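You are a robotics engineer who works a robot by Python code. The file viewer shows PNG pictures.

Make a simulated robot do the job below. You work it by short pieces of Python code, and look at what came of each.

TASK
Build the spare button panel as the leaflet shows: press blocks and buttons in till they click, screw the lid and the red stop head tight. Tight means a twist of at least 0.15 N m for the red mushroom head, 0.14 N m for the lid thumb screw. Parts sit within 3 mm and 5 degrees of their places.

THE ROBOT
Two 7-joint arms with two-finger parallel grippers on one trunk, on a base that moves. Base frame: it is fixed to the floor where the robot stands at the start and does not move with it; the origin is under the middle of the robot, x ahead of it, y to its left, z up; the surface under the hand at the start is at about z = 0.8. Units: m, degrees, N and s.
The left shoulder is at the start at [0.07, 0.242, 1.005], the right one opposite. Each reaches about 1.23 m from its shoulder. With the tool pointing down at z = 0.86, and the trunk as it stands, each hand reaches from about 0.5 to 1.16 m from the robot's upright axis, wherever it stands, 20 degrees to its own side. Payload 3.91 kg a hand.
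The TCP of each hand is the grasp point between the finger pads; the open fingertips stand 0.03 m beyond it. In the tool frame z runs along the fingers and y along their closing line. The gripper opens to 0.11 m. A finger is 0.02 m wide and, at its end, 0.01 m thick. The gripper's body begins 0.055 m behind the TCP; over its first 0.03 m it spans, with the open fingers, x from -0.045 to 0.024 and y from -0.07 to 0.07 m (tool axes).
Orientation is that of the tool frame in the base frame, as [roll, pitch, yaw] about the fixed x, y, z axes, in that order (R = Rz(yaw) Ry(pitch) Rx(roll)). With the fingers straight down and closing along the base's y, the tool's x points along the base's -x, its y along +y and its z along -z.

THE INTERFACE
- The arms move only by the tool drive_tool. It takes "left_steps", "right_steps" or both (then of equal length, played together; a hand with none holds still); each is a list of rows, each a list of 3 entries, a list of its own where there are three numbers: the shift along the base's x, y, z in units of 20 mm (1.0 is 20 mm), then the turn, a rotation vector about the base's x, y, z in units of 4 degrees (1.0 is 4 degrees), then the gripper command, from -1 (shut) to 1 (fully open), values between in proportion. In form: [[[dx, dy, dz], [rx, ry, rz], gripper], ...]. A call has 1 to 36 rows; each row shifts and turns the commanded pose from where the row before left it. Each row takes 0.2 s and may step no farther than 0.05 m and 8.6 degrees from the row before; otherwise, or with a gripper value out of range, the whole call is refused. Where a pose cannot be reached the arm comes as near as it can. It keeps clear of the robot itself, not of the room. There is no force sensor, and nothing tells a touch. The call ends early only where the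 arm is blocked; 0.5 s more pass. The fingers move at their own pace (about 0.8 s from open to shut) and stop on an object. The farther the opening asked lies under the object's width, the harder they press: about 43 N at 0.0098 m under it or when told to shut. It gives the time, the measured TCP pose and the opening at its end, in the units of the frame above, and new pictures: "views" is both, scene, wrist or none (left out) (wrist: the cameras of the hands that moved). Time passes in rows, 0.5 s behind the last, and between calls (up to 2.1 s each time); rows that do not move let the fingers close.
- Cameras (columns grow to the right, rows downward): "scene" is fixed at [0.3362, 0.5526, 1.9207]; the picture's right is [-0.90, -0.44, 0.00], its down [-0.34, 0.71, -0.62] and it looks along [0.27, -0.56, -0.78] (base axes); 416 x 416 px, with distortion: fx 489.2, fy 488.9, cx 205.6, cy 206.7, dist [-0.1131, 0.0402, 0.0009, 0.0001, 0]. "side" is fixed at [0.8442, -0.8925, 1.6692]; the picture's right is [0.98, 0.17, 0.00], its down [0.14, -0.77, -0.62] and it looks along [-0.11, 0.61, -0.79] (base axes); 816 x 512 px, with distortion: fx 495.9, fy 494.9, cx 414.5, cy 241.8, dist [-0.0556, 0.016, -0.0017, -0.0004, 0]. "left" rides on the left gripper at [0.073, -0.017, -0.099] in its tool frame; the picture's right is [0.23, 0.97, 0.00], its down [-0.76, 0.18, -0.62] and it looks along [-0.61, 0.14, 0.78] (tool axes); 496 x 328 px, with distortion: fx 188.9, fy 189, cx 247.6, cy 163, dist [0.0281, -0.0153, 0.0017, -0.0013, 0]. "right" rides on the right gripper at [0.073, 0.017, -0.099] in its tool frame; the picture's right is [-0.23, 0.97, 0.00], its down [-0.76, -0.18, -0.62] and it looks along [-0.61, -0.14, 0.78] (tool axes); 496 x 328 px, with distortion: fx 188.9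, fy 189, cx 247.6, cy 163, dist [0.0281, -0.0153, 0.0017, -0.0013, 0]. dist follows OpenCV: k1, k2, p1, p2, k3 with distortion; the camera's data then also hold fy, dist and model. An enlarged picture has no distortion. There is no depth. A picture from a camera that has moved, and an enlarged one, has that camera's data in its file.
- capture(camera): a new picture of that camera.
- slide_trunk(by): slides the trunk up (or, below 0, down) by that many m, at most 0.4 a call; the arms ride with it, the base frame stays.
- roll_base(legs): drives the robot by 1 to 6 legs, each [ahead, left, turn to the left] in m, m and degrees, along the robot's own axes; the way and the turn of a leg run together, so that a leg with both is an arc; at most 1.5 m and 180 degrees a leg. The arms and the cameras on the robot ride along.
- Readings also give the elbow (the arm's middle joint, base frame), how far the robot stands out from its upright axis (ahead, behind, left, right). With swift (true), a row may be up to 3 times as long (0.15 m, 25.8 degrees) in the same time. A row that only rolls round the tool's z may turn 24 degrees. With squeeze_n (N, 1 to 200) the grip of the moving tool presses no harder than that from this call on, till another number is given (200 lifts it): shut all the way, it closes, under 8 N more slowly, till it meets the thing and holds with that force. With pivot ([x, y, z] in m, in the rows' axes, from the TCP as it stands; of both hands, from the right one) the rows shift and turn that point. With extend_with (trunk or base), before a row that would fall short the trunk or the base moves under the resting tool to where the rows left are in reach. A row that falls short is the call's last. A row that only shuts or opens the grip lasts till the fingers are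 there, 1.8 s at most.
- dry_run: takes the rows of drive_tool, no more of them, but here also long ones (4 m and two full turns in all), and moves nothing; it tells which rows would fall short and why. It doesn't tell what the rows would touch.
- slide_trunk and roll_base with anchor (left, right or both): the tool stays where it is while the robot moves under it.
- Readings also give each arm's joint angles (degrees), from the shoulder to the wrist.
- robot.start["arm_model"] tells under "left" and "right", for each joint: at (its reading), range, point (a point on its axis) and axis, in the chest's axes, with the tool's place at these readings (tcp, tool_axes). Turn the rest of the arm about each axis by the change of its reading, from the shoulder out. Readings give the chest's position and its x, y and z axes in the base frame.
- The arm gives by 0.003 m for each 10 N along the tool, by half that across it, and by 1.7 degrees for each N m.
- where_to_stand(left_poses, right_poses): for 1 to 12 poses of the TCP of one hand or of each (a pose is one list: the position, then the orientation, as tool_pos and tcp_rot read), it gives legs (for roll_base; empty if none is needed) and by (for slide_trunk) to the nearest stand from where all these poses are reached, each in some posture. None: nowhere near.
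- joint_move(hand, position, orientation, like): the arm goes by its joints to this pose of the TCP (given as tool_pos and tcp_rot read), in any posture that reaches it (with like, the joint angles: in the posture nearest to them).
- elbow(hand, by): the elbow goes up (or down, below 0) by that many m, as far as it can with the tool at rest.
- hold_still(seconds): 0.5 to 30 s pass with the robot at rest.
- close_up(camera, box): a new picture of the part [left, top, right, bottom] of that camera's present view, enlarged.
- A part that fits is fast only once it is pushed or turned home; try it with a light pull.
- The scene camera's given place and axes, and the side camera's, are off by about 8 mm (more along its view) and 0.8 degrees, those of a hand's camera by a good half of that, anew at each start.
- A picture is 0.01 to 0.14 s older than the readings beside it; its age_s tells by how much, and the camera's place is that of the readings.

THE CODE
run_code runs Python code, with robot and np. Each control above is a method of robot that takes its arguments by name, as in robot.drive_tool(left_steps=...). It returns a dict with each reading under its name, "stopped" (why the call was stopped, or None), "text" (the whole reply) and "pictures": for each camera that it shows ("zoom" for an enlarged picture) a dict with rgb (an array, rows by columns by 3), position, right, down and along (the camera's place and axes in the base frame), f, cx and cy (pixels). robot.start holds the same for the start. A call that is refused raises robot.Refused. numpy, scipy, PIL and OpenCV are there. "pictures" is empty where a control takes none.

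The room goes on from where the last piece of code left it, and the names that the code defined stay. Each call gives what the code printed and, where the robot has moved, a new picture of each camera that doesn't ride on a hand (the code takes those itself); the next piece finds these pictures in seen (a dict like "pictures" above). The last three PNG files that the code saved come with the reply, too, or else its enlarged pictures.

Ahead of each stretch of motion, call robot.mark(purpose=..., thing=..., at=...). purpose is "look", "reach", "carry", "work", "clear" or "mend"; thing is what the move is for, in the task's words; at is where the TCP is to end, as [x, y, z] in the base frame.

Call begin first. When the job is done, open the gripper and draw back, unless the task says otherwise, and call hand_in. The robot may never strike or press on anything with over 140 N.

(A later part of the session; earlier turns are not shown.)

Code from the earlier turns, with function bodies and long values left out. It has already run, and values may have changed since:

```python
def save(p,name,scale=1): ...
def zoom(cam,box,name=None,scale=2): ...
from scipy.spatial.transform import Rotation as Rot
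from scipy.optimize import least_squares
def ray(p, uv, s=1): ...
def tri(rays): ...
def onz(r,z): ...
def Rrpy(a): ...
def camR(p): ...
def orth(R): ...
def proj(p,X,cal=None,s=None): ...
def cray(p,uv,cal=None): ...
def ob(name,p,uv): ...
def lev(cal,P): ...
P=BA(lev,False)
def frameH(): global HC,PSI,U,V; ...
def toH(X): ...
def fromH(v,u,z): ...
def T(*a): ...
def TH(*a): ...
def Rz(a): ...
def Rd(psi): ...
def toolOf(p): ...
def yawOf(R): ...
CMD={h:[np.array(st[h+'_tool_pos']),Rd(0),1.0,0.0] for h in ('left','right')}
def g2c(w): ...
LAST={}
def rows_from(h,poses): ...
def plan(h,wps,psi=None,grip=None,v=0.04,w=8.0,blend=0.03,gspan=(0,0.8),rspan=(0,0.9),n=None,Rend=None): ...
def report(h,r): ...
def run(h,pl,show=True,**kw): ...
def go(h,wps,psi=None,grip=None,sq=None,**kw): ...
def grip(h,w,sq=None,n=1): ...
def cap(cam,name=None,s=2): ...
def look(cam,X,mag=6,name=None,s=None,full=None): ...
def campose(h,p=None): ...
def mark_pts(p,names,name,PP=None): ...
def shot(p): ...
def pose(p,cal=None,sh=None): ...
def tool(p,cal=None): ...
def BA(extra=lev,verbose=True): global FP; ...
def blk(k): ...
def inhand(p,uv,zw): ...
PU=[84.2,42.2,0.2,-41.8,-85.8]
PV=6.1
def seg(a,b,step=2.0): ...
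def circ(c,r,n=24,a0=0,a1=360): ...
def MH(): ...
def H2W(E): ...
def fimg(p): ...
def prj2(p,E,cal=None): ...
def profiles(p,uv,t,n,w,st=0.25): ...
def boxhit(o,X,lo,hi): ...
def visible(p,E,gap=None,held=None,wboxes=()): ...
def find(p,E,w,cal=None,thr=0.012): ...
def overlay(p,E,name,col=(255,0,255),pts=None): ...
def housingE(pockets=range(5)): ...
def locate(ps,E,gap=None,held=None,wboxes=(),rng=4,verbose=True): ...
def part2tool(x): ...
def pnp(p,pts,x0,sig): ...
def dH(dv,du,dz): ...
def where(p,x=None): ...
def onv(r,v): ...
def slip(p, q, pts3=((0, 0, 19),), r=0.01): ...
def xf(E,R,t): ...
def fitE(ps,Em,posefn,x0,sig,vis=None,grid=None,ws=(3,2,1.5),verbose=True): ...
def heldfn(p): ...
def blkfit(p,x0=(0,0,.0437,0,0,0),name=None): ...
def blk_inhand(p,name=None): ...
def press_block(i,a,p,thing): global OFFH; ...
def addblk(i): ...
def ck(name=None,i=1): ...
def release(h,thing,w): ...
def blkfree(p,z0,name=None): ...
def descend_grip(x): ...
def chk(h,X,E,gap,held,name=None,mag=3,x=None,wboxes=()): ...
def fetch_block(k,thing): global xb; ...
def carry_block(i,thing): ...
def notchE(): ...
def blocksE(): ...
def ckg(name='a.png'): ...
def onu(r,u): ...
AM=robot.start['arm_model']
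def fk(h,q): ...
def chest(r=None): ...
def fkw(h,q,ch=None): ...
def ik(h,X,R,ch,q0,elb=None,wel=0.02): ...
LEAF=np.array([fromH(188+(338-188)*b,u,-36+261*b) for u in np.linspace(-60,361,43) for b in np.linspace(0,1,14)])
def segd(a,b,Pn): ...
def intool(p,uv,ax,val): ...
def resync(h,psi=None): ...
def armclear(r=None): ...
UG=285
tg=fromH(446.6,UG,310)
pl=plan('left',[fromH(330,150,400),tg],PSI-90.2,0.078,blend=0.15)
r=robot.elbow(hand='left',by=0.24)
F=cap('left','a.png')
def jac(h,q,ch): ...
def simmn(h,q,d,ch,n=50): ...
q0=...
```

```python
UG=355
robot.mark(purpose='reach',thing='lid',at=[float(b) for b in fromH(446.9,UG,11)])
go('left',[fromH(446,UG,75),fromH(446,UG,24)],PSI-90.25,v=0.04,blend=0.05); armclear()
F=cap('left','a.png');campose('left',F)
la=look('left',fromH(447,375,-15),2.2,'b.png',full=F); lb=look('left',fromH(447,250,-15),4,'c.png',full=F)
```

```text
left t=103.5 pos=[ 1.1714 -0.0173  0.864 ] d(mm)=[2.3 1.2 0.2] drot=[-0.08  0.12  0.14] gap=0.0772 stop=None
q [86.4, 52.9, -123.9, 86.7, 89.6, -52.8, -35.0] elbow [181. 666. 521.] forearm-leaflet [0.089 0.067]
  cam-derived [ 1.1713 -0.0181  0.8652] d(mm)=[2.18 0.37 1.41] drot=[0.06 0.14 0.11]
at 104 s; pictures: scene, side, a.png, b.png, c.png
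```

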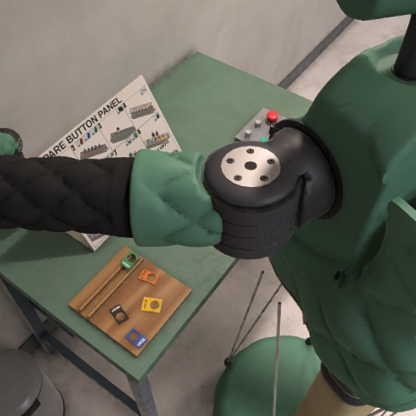

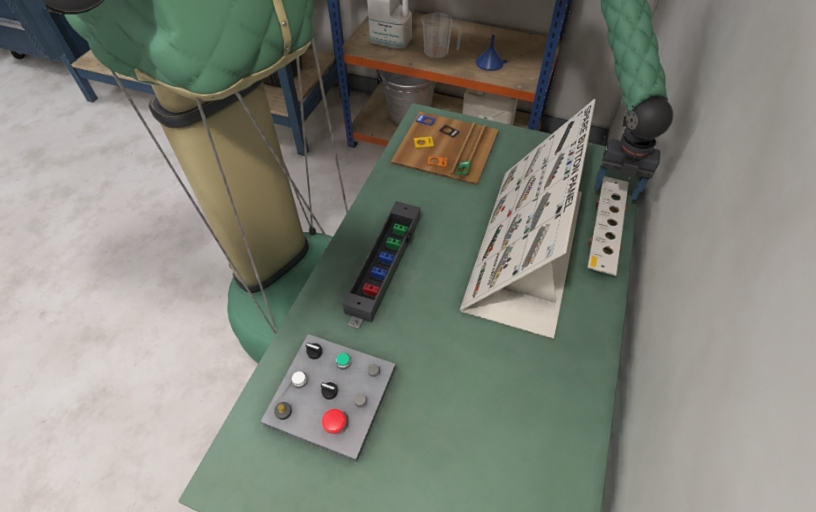

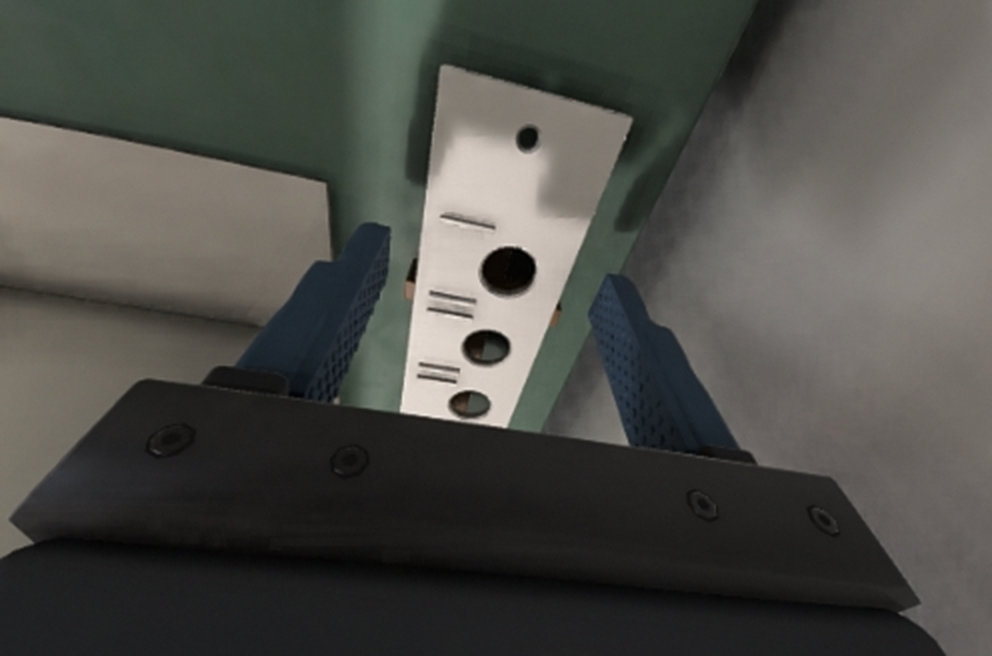

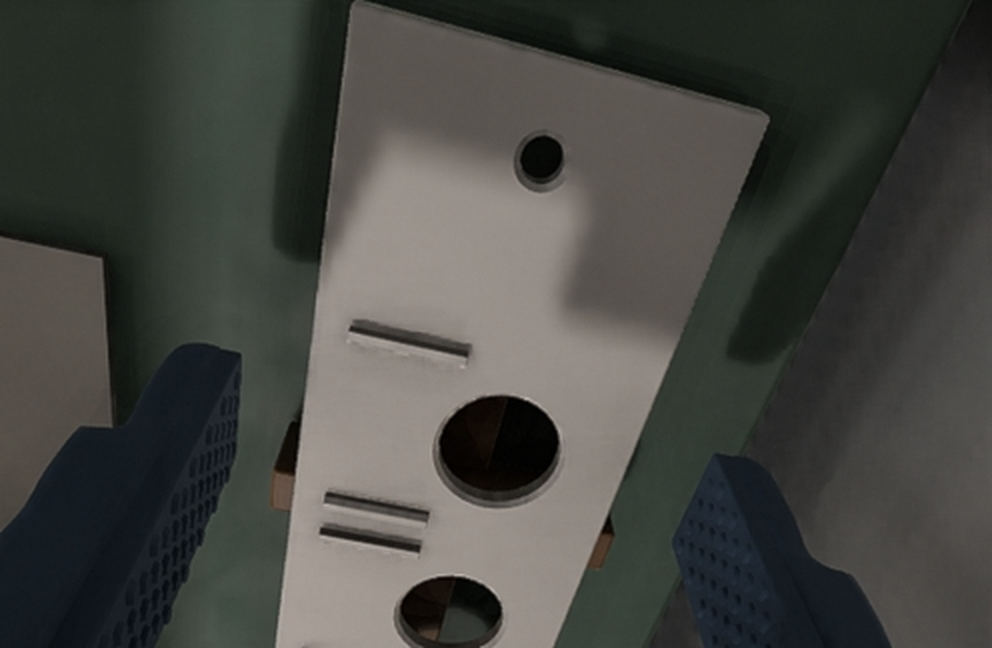

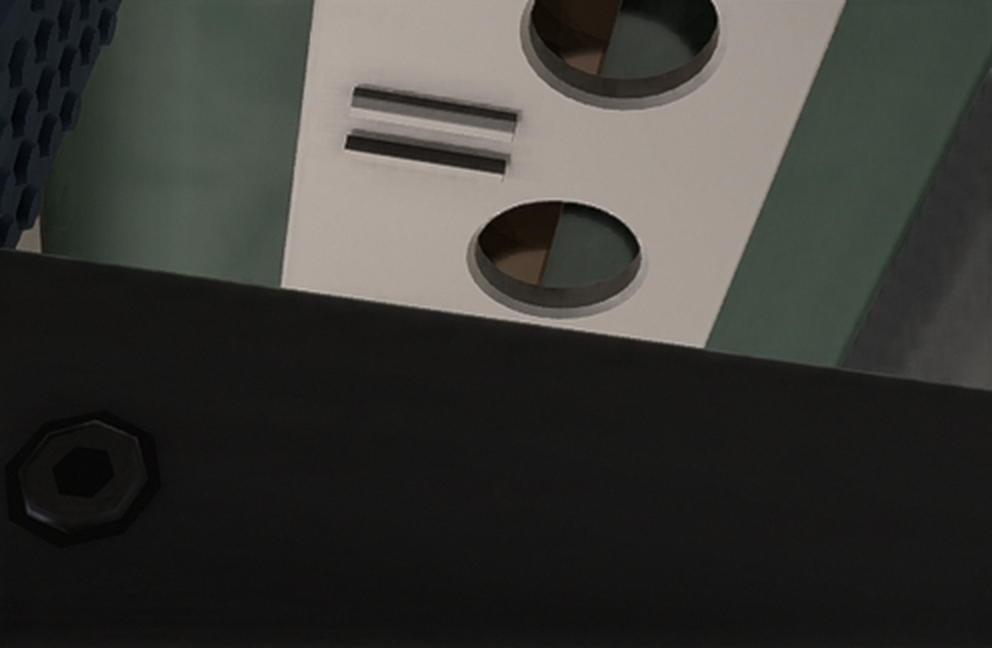

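```python
U0=89.
def lidE(far=True):
    e=[seg((-29.7,-146,-0.3),(-29.7,145,-0.3),2),seg((29.7,-146,-0.3),(29.7,145,-0.3),2),seg((-29,146,-3.6),(29,146,-3.6),1.5),circ((0,133.1,0),4.3,16)]
    e+=[circ((PV,u,0),12.4,28) for u in PU]
    return np.vstack(e)
def toPart(E,u0=0): return np.c_[-(E[:,1]-u0),E[:,0],E[:,2],-E[:,4],E[:,3],E[:,5]]
def lidvis(gap): return lambda p,W: visible(p,W,gap)
xl,Ew=fitE([la,lb],toPart(lidE(),U0),heldfn(la),(0,0,0.039,0,0,0),[.005,.005,.003,.003,.003,.02],vis=lidvis(0.077),grid=[(0,.004,21),(1,.004,21),(2,.003,11)])
overlay(la,Ew[0],'a.png');overlay(lb,Ew[1],'b.png')
Rl,tl=heldfn(la)(xl)
def inlid(p,uv,z=0):
    o,d=cray(p,uv); o=Rl.T@(o-tl)*1000; d=Rl.T@d; X=o+d*(z-o[2])/d[2]; return np.array([X[1],U0-X[0],X[2]]).round(2)
print([inlid(lb,uv) for uv in [(467,254),(649,266),(556,318),(560,200)]],[inlid(la,uv) for uv in [(513,160),(567,163),(540,194),(542,129)]])
print(toH(tl))
```

```text
fit n=253/268 med=0.19px x=[ 1.16 -0.53 38.82] [ 0.   -0.01  0.06]
[array([-5.96, -0.8 ,  0.  ]), array([18.21,  2.34,  0.  ]), array([  8.11, -11.54,   0.  ]), array([ 4.12, 12.57,  0.  ])] [array([ -4.12, 132.23,   0.  ]), array([  3.6 , 133.61,   0.  ]), array([  0.96, 128.66,   0.  ]), array([ -1.16, 137.05,   0.  ])]
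[447.4625 356.9216 -13.406 ]
at 104 s; pictures: a.png, b.png
```

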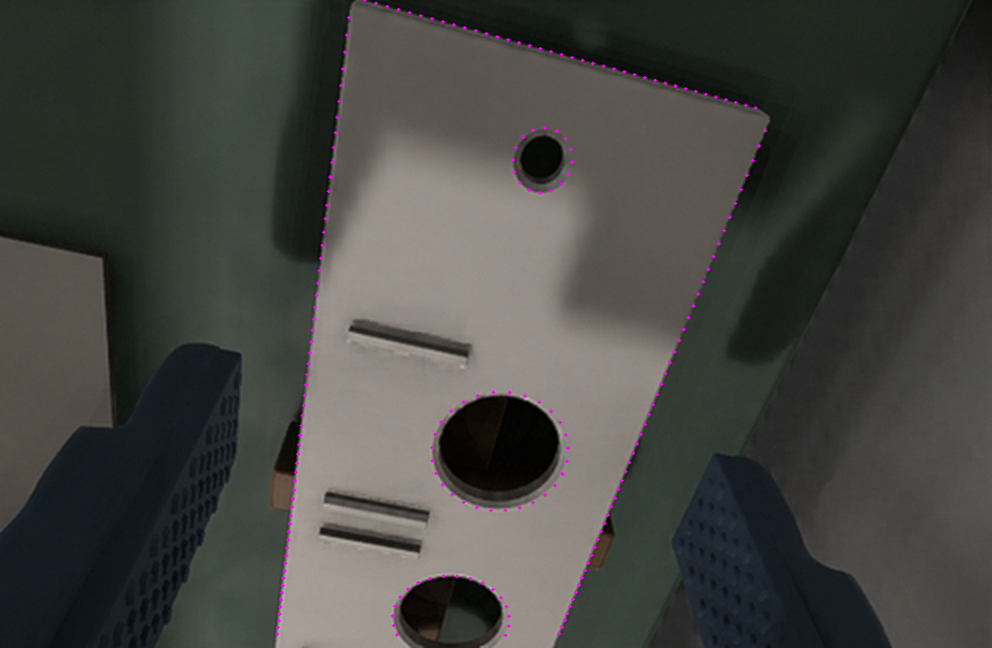

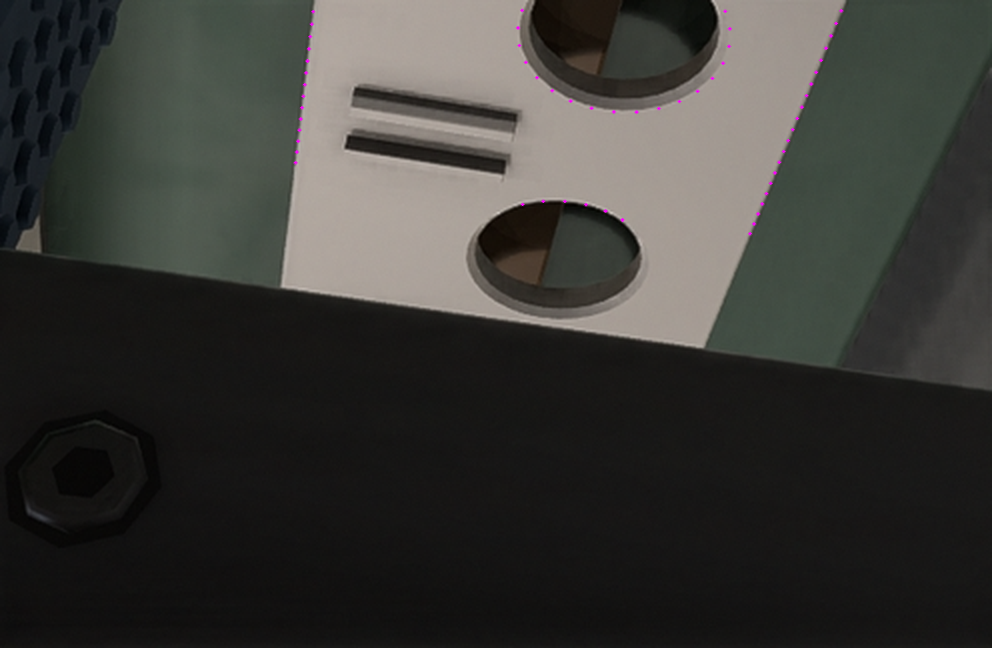

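```python
def lidE():
    e=[seg((-29.7,-146,-0.3),(-29.7,145,-0.3),2),seg((29.7,-146,-0.3),(29.7,145,-0.3),2),seg((-29,146,-3.6),(29,146,-3.6),1.5),circ((0,133.1,0),4.1,16)]
    e+=[circ((PV,u,0),12.2,28) for u in PU]
    return np.vstack(e)
go('left',[CMD['left'][0]+CMD['left'][1]@np.array([0,xl[1],xl[2]-0.0256])],v=0.008); armclear()
grip('left',0)
def lidfit(name='a.png'):
    F=cap('left'); t,R=tool(F)
    la=look('left',t+R@[0.018,0,0.026],2,full=F); lb=look('left',t+R@[-0.075,0,0.026],4,full=F)
    x,Ew=fitE([la,lb],toPart(lidE(),U0),heldfn(la),(0.001,0,0.0256,0,0,0),[.005,.002,.003,.003,.02,.01],vis=lidvis(0.059),grid=[(0,.003,15),(1,.001,7),(2,.002,11)])
    overlay(la,Ew[0],name); return x,la,lb,F
xl,la,lb,F=lidfit()
```

```text
left t=104.4 pos=[ 1.1705 -0.0185  0.8507] d(mm)=[ 1.9 -0.1  0.1] drot=[-0.08  0.12  0.14] gap=0.0772 stop=None
q [85.0, 52.4, -123.7, 85.7, 89.3, -52.0, -35.1] elbow [185. 661. 512.] forearm-leaflet [0.084 0.075]
left t=105.5 pos=[ 1.1702 -0.0189  0.8503] d(mm)=[ 1.6 -0.5 -0.3] drot=[-0.08  0.12  0.14] gap=0.0594 stop=None
  fit n=245/261 med=0.20px x=[ 1.19 -0.36 24.48] [-0.    0.07 -0.3 ]
at 106 s; pictures: scene, side, a.png
```

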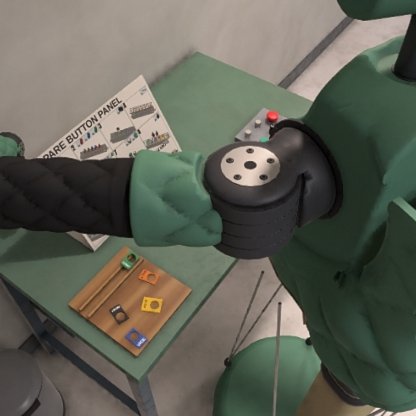

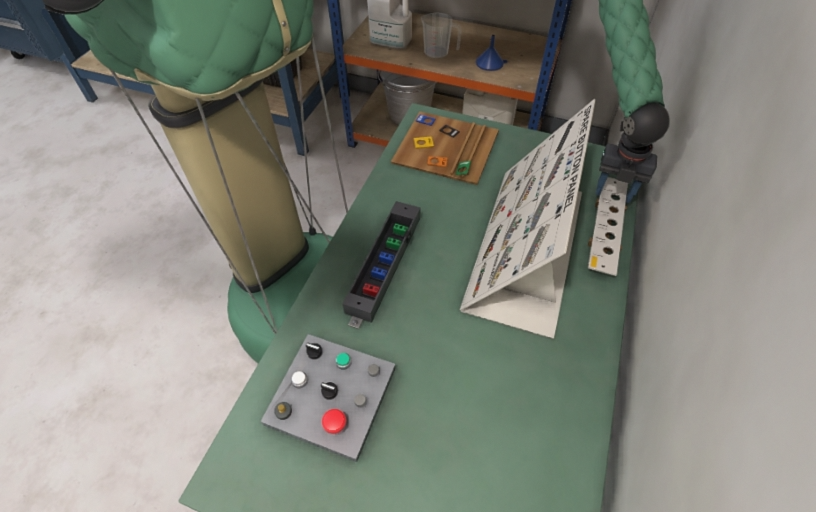

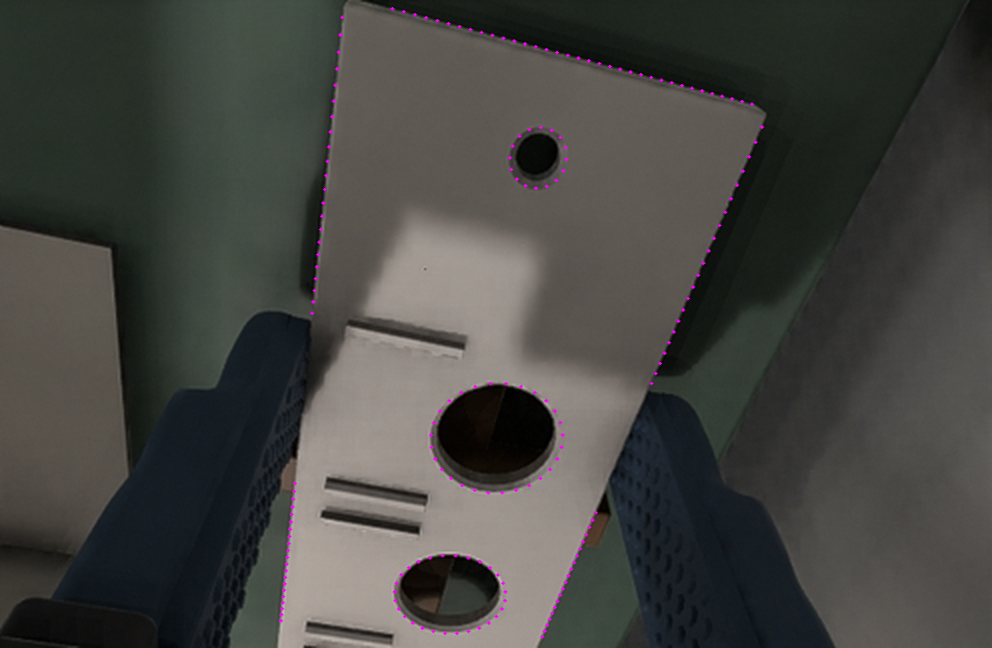

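```python
robot.mark(purpose='carry',thing='lid',at=[float(b) for b in fromH(0,90,28.5)])
go('left',[CMD['left'][0]+[0,0,0.035]],v=0.015)
xl2,la,lb,F=lidfit()
q=look('side',fromH(447,265,15),4,'b.png')
```

```text
left t=106.7 pos=[ 1.1693 -0.0186  0.8856] d(mm)=[ 0.7 -0.2  0. ] drot=[0.13 0.18 0.14] gap=0.0594 stop=None
  fit n=246/261 med=0.20px x=[ 1.16 -0.37 24.57] [-0.    0.02 -0.31]
at 107 s; pictures: scene, side, a.png, b.png
```

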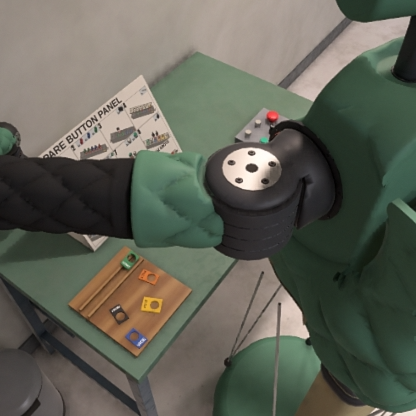

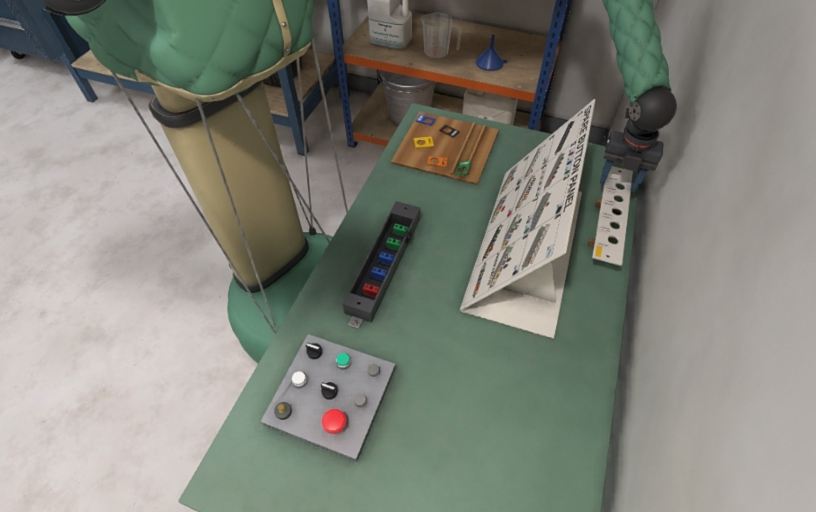

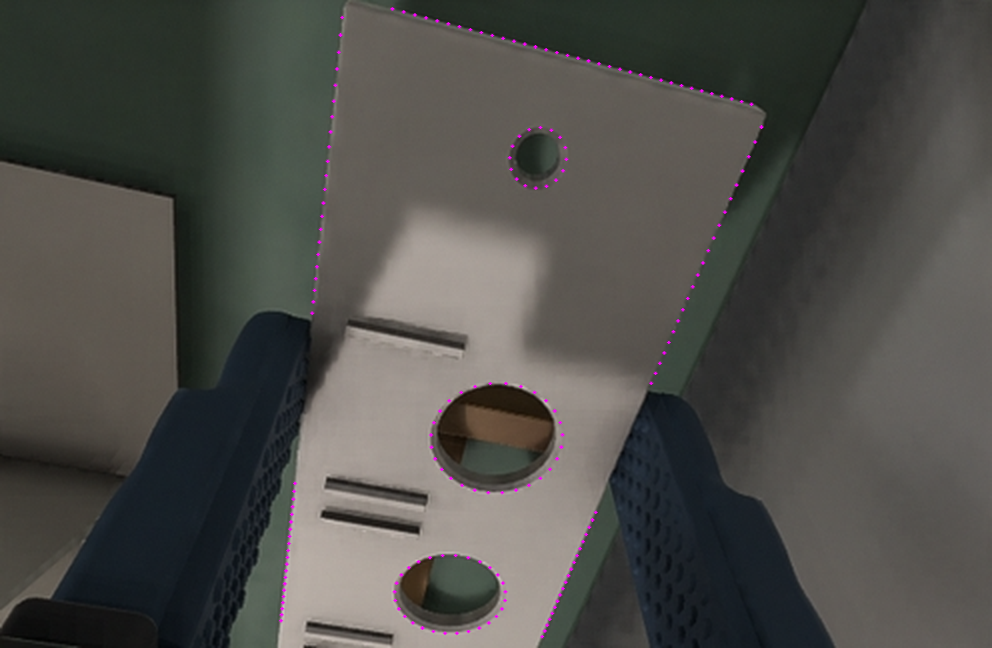

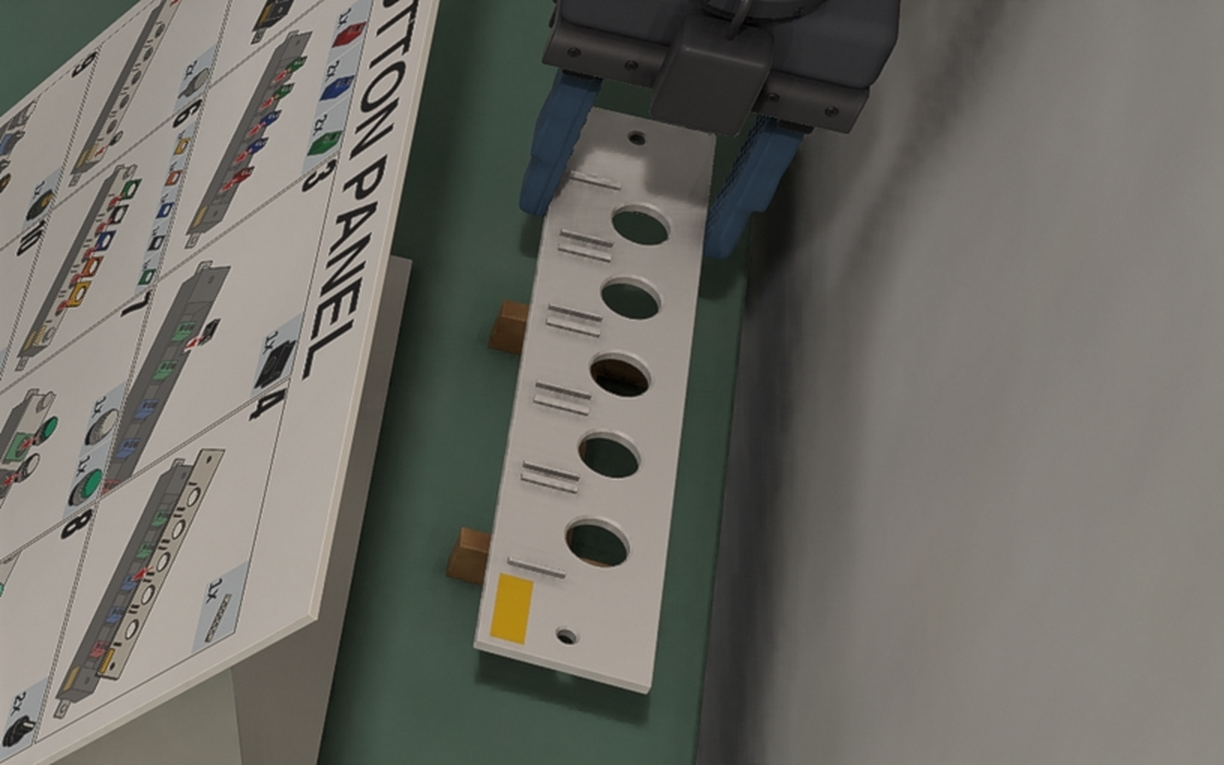

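```python
def run2(plL,plR,**kw):
    a,b=list(plL[0]),list(plR[0]); n=max(len(a),len(b)); a+=[a[-1]]*(n-len(a)); b+=[b[-1]]*(n-len(b))
    for i in range(0,n,36):
        r=robot.drive_tool(left_steps=rows_from('left',a[i:i+36]),right_steps=rows_from('right',b[i:i+36]),**kw)
        for h,c,pl in (('left',a[i:i+36],plL),('right',b[i:i+36],plR)): CMD[h]=[c[-1][0].copy(),c[-1][1].copy(),c[-1][2],pl[1]]
        LAST.update(r)
        if r['stopped']: print('STOPPED',r['text']); raise RuntimeError('stopped')
    report('left',r);report('right',r); return r
for k in ['scr1','scr2','green','white','stud','rack1','rack3']: print(k,P[k],toH(P[k]).round(1))
xl=xl2
tg=fromH(0,U0,4+14)-Rd(PSI-90)@xl[:3]
plL=plan('left',[fromH(446,355,325),fromH(215,215,325),[tg[0],tg[1],0.97],tg],PSI-90.3,v=0.045,blend=[0.07,0.12,0.05])
n=len(plL[0]); print(n)
s1=P['scr1']
plR=plan('right',[[s1[0]-0.01,s1[1]-0.02,1.05],[s1[0],s1[1],0.935]],PSI,0.036,n=n,blend=0.08)
print(robot.dry_run(left_steps=rows_from('left',plL[0]),right_steps=rows_from('right',plR[0]))['text'])
mn=1
for q,Q,g in plL[0]:
    pts=np.array([q+Q@np.array([a,b,0.03]) for a in np.linspace(-0.236,0.06,16) for b in (-0.045,0.045)]); mn=min(mn,np.linalg.norm(pts[:,None]-LEAF[None],axis=2).min())
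print('lid-leaflet',mn)
q=np.array(LAST['right_joint angles']); p0=CMD['right'][0]
for x_,Q,g in plR[0]: q=simmn('right',q,x_-p0,chest(),5); p0=x_
print(q.round(0))
```

```text
scr1 [ 0.7043 -0.5527  0.8385] [  79.9 -251.1   -1.3]
scr2 [ 0.694  -0.6117  0.8385] [  79.9 -311.    -1.3]
green [ 0.6445 -0.5417  0.836 ] [  19.1 -250.6   -3.8]
white [ 0.5753 -0.5908  0.837 ] [ -40.6 -310.8   -2.8]
stud [ 0.5651 -0.651   0.8435] [ -40.4 -371.9    3.7]
rack1 [ 0.7079 -0.7053  0.821 ] [ 109.6 -400.8  -18.8]
rack3 [ 0.5617 -0.4971  0.821 ] [ -70.2 -220.8  -18.8]
28
right hand would fall short: row 24, 25, 26, 27 (row 24: joint 1, 2 at its end (1 is at the shoulder); short by 0.004 m and 0.0 degrees; another posture of the arm reaches the last pose; with extend_with the robot looks for a place from which the rows are in reach)
lid-leaflet 0.06331238739683746
[ -69.  149.   27.  115.  -95.   35. -104.]
at 107 s; pictures: scene, side
```

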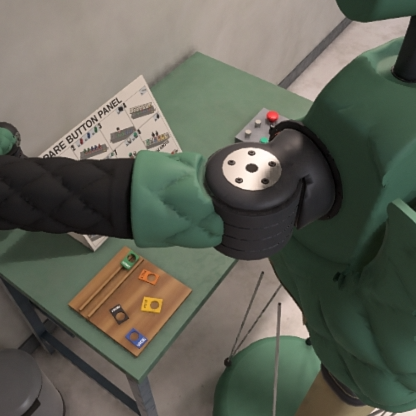

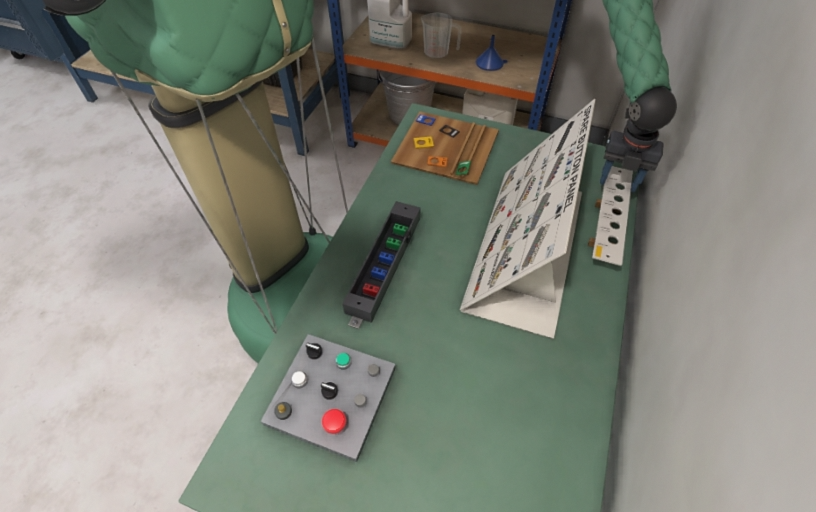

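```python
print(robot.dry_run(left_steps=rows_from('left',plL[0]))['text'])
r=run('left',plL); print(r['left_joint angles'],r['left_elbow'])
xl,la,lb,F=lidfit('b.png'); save(F,'a.png',2)
def ikj3(h,X,R,q0,j3,ch=None):
    lo,hi=np.array(AM[h]['range']).T
    def f(q):
        t,Q,pts=fkw(h,q,ch); return np.r_[(t-X)*100,Rot.from_matrix(Q@R.T).as_rotvec()*30,(q[2]-j3)*0.003]
    s=least_squares(f,np.clip(q0,lo+.1,hi-.1),bounds=(lo,hi)); return s.x,round(float(np.linalg.norm(s.fun[:6])),2)
for X in ([0.80,0.005,0.84],[0.69,0.10,0.84],[0.68,0.2,0.84],[0.68,0.2,0.92]):
    q,e=ikj3('left',np.array(X),Rd(0),np.array(r['left_joint angles']),-100); print('L',X,q.round(0),e,fkw('left',q)[2][3].round(2))
for seed in ([70,30,90,100,90,90,0],[70,30,-90,100,-90,90,0],[70,30,90,100,-90,-90,0],[70,30,-90,100,90,-90,0]):
    for X in ([s1[0],s1[1],0.95],fromH(0,133,40),fromH(-40,-372,20)):
        q,e=ikj3('right',np.array(X),Rd(PSI),np.array(seed,float),seed[2]); print('R',seed[2],q.round(0),e,fkw('right',q)[2][3].round(2))
```

```text
every row is in reach
left t=112.8 pos=[ 0.6847 -0.2043  0.8814] d(mm)=[ 0.5  0.8 -1. ] drot=[0.13 0.18 0.19] gap=0.0594 stop=None
[81.4, 30.0, -125.6, 127.2, 57.1, -64.6, 37.6] [0.9858, 0.1241, 1.3073]
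  fit n=247/261 med=0.25px x=[ 1.21 -0.36 24.53] [-0.    0.06 -0.3 ]
L [0.8, 0.005, 0.84] [  54.   65. -100.  127.   49.  -68.  103.] 0.0 [0.87 0.45 1.24]
L [0.69, 0.1, 0.84] [  41.   74. -100.  138.   34.  -66.  108.] 0.0 [0.81 0.53 1.26]
L [0.68, 0.2, 0.84] [  34.   85. -100.  139.   30.  -57.  104.] 0.0 [0.76 0.59 1.33]
L [0.68, 0.2, 0.92] [  47.   92. -106.  144.   39.  -58.   98.] 1.83 [0.73 0.61 1.38]
R 90 [107. -23. 147. 109.  88.  48.  83.] 9.27 [ 0.73 -0.35  1.52]
R 90 [ 91. -23. 147. 119. 109.  76.  57.] 39.63 [ 0.74 -0.36  1.38]
R 90 [ 95. -23. 141. 114. 109.  44.  63.] 0.0 [ 0.74 -0.36  1.42]
R -90 [  65.   53.  -90.  114. -112.   78. -137.] 0.0 [ 0.28 -0.79  1.25]
R -90 [  47.   21.  -90.  118. -132.   95. -105.] 0.0 [ 0.46 -0.6   1.05]
R -90 [  55.   67.  -90.  114. -117.   67. -148.] 0.0 [ 0.13 -0.79  1.26]
R 90 [107. -23. 147. 109. -92. -48. -97.] 9.27 [ 0.73 -0.35  1.52]
R 90 [  91.  -23.  147.  119.  -71.  -76. -123.] 39.63 [ 0.74 -0.36  1.38]
R 90 [  95.  -23.  141.  114.  -71.  -44. -117.] 0.0 [ 0.74 -0.36  1.42]
R -90 [ 65.  53. -90. 114.  68. -78.  43.] 0.0 [ 0.28 -0.79  1.25]
R -90 [ 47.  21. -90. 118.  48. -95.  75.] 0.0 [ 0.46 -0.6   1.05]
R -90 [ 55.  67. -90. 114.  63. -67.  32.] 0.0 [ 0.13 -0.79  1.26]
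at 113 s; pictures: scene, side, b.png, a.png
```

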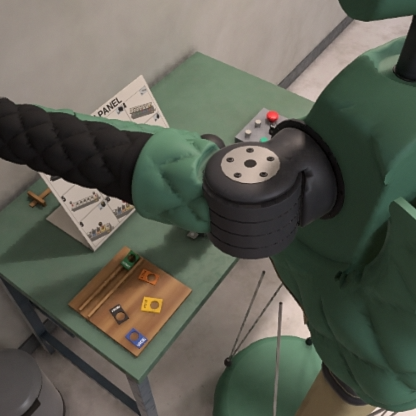

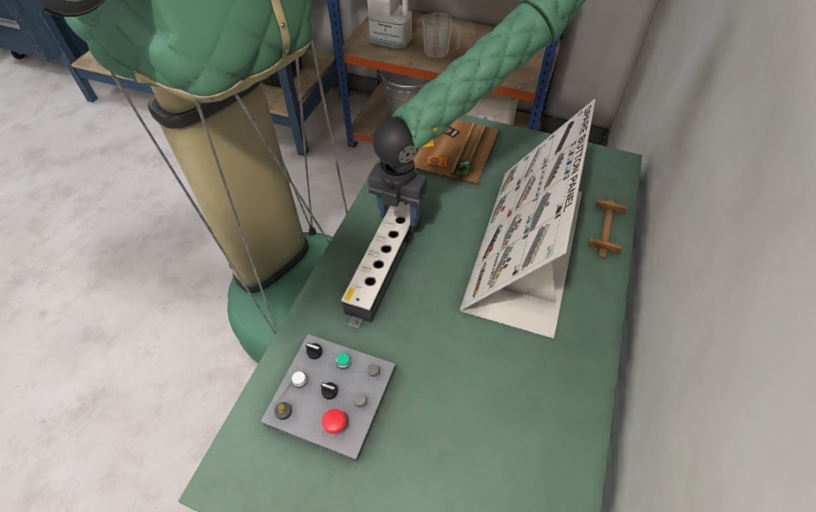

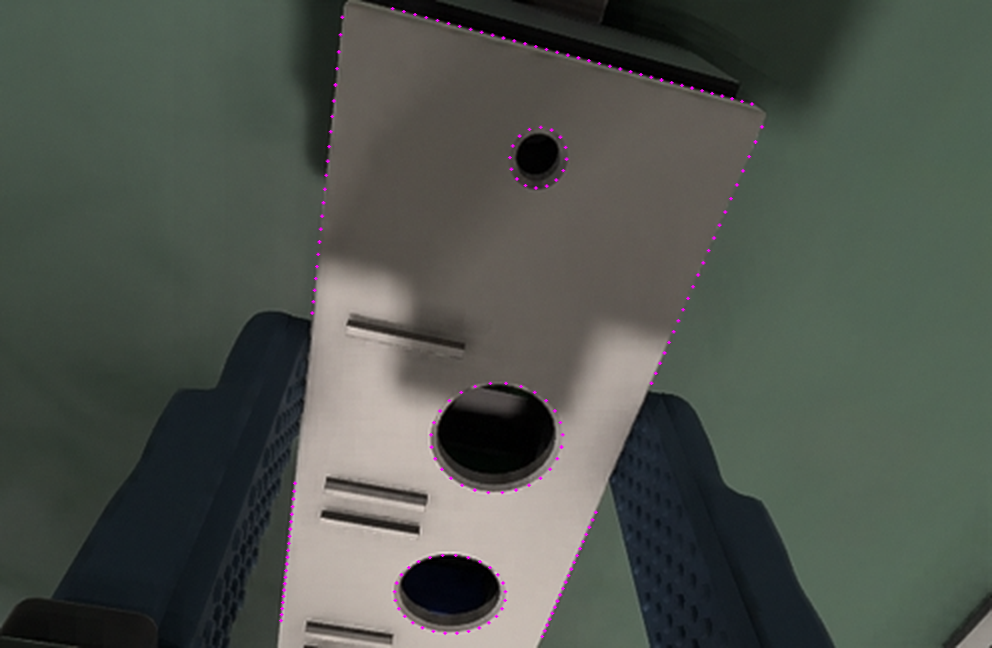

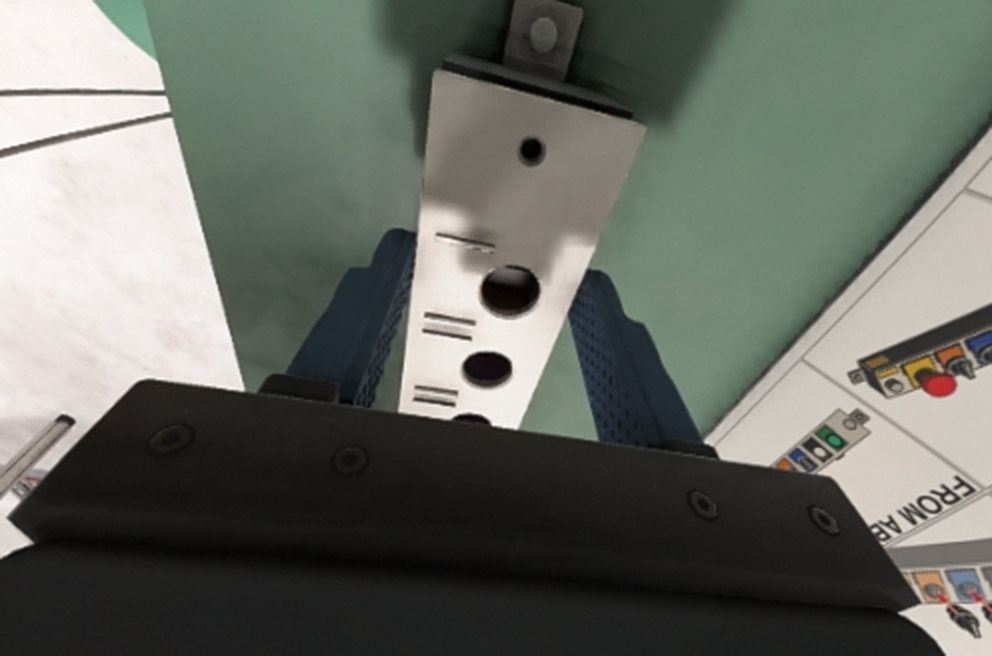

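```python
qa=np.array(LAST['right_joint angles']); XR=np.array([s1[0]-0.01,s1[1]-0.01,1.0])
for seed in ([65,53,-90,114,-112,78,-137],):
    qb,e=ikj3('right',XR+[-.008,0,.008],Rd(PSI),np.array(seed,float),-100); print(qb.round(0),e)
    for s in np.linspace(0,1,9):
        t,R,pts=fkw('right',qa+(qb-qa)*s); line=CMD['right'][0]*(1-s)+XR*s
        print(t.round(2),R[:,2].round(2),pts[3].round(2),round(float(segd(CMD['right'][0],XR,t[None])[0]),2))
```

```text
[  78.   56. -100.  118. -106.   76. -136.] 0.0
[ 0.53 -0.71  1.55] [ 0.01 -0.   -1.  ] [ 0.03 -0.69  1.69] 0.01
[ 0.47 -0.78  1.48] [ 0.05  0.03 -1.  ] [-0.03 -0.71  1.62] 0.1
[ 0.45 -0.81  1.39] [ 0.09  0.09 -0.99] [-0.06 -0.72  1.54] 0.18
[ 0.45 -0.82  1.29] [ 0.1   0.14 -0.98] [-0.06 -0.74  1.46] 0.21
[ 0.49 -0.79  1.2 ] [ 0.1   0.19 -0.98] [-0.03 -0.76  1.39] 0.21
[ 0.54 -0.74  1.13] [ 0.08  0.21 -0.97] [ 0.03 -0.78  1.34] 0.17
[ 0.6  -0.68  1.07] [ 0.05  0.19 -0.98] [ 0.1  -0.79  1.31] 0.11
[ 0.65 -0.62  1.04] [ 0.02  0.12 -0.99] [ 0.18 -0.8   1.3 ] 0.05
[ 0.69 -0.56  1.01] [-0.  0. -1.] [ 0.27 -0.8   1.33] 0.01
at 113 s; pictures: none, as the robot has not moved
```

```python
robot.mark(purpose='reach',thing='lid thumb screw',at=[float(b) for b in XR])
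r=robot.joint_move(hand='right',position=[float(b) for b in XR],orientation=[180,0,180+PSI],like=[float(b) for b in qb]); LAST.update(r)
print(r['stopped'],r['right_joint angles'],r['right_tool_pos'],r['right_tcp_rot'],r['right_elbow'],r['time_s'])
CMD['right']=[XR.copy(),Rd(PSI),1.0,PSI]
FR=cap('right','a.png');campose('right',FR)
ra=look('right',fromH(0,-120,5),5,'b.png',full=FR)
sa=look('side',fromH(0,-110,5),8,'c.png')
```

```text
None [76.0, 56.3, -97.8, 118.5, -106.7, 76.4, -135.8] [0.694, -0.5625, 1.001] [179.6, 0.0, 170.3] [0.266, -0.7988, 1.3214] 119.6
  cam-derived [ 0.6956 -0.5617  1.0003] d(mm)=[1.33 0.99 0.32] drot=[ 0.41 -0.11  0.05]
at 120 s; pictures: scene, side, a.png, b.png, c.png
```

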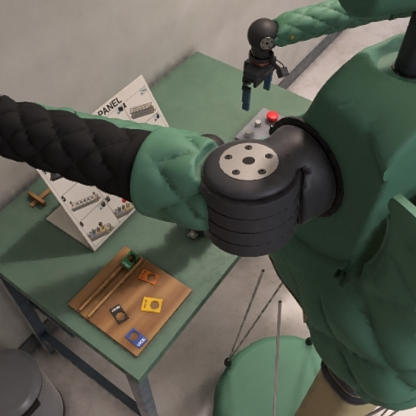

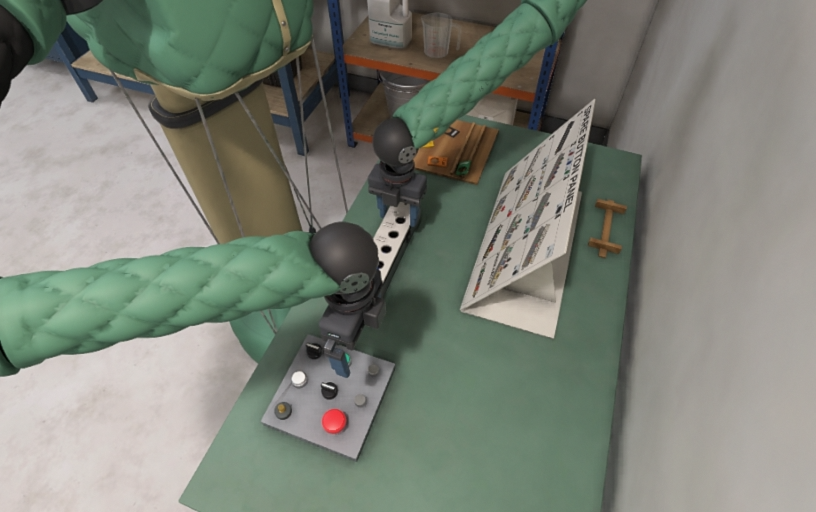

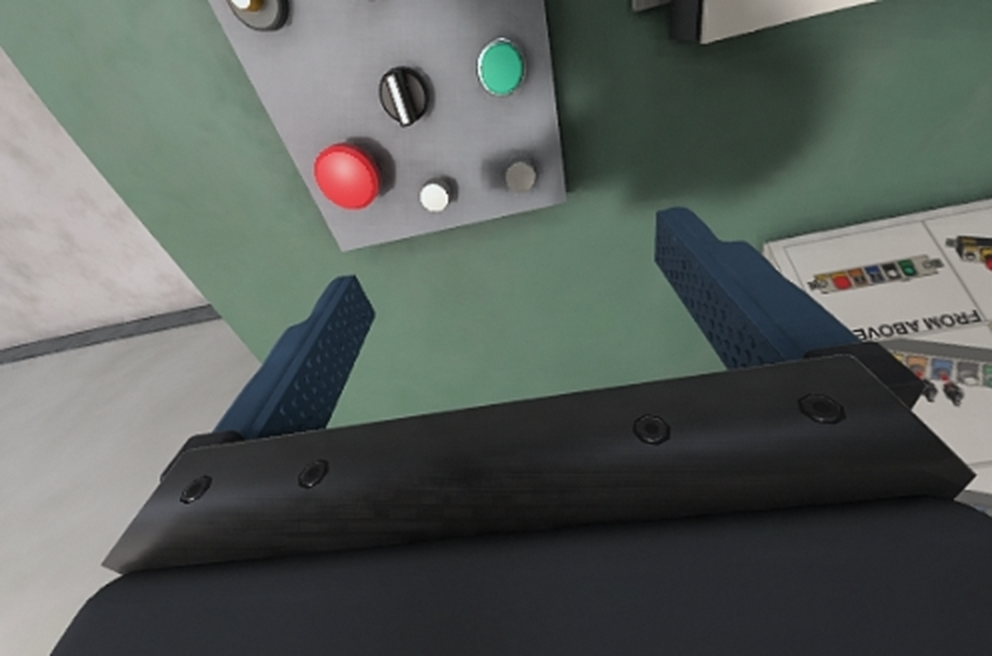

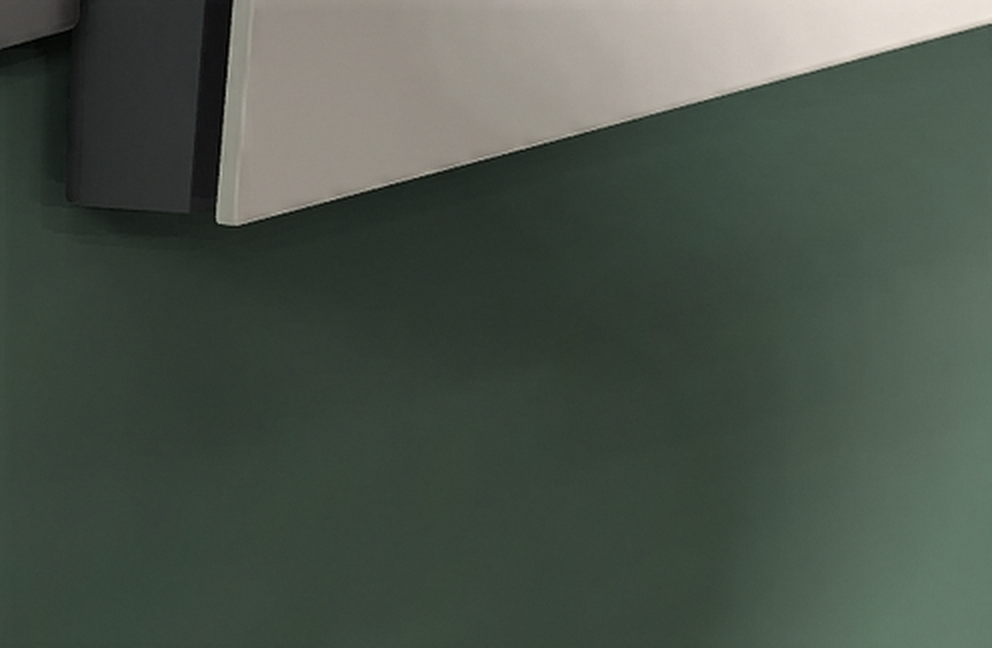

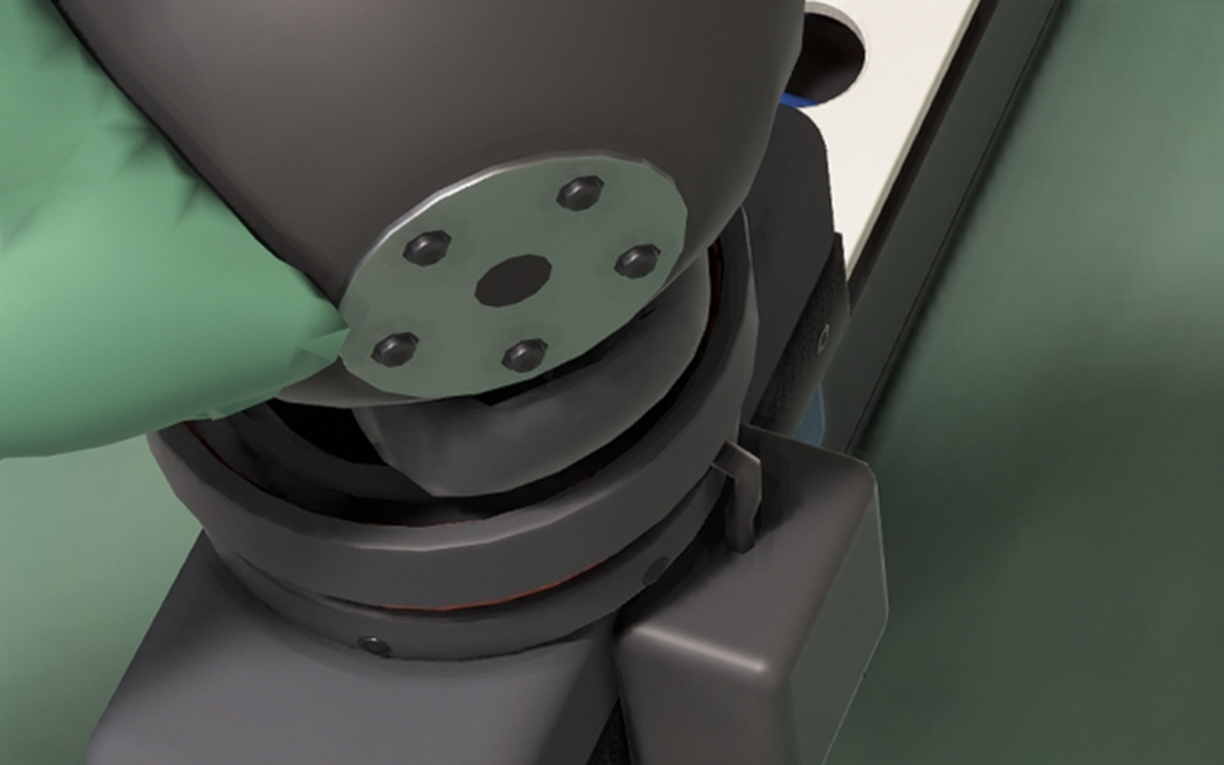

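```python
rb=look('right',fromH(70,-255,-5),4,'a.png',full=FR)
rc=look('right',fromH(70,-365,-5),4,'b.png',full=FR)
lc=look('left',fromH(0,150,-15),4,'c.png',full=F)
for p,n in ((rb,'a.png'),(rc,'b.png'),(lc,'c.png')): mark_pts(p,P.keys(),n)
print(proj(ra,P['cRfar']))
```

```text
rack4 [721.4 479.7]; scr1 [535.  384.7]; scr2 [193.6 465. ]; 
rack1 [437.1 527.7]; scr2 [799.7 314.8]; 
holeL [450.7 542.6]; cLfar [861.2 456.3]; cLnear [105.5 256.6]; 
[178.2483 194.9258]
at 120 s; pictures: a.png, b.png, c.png
```

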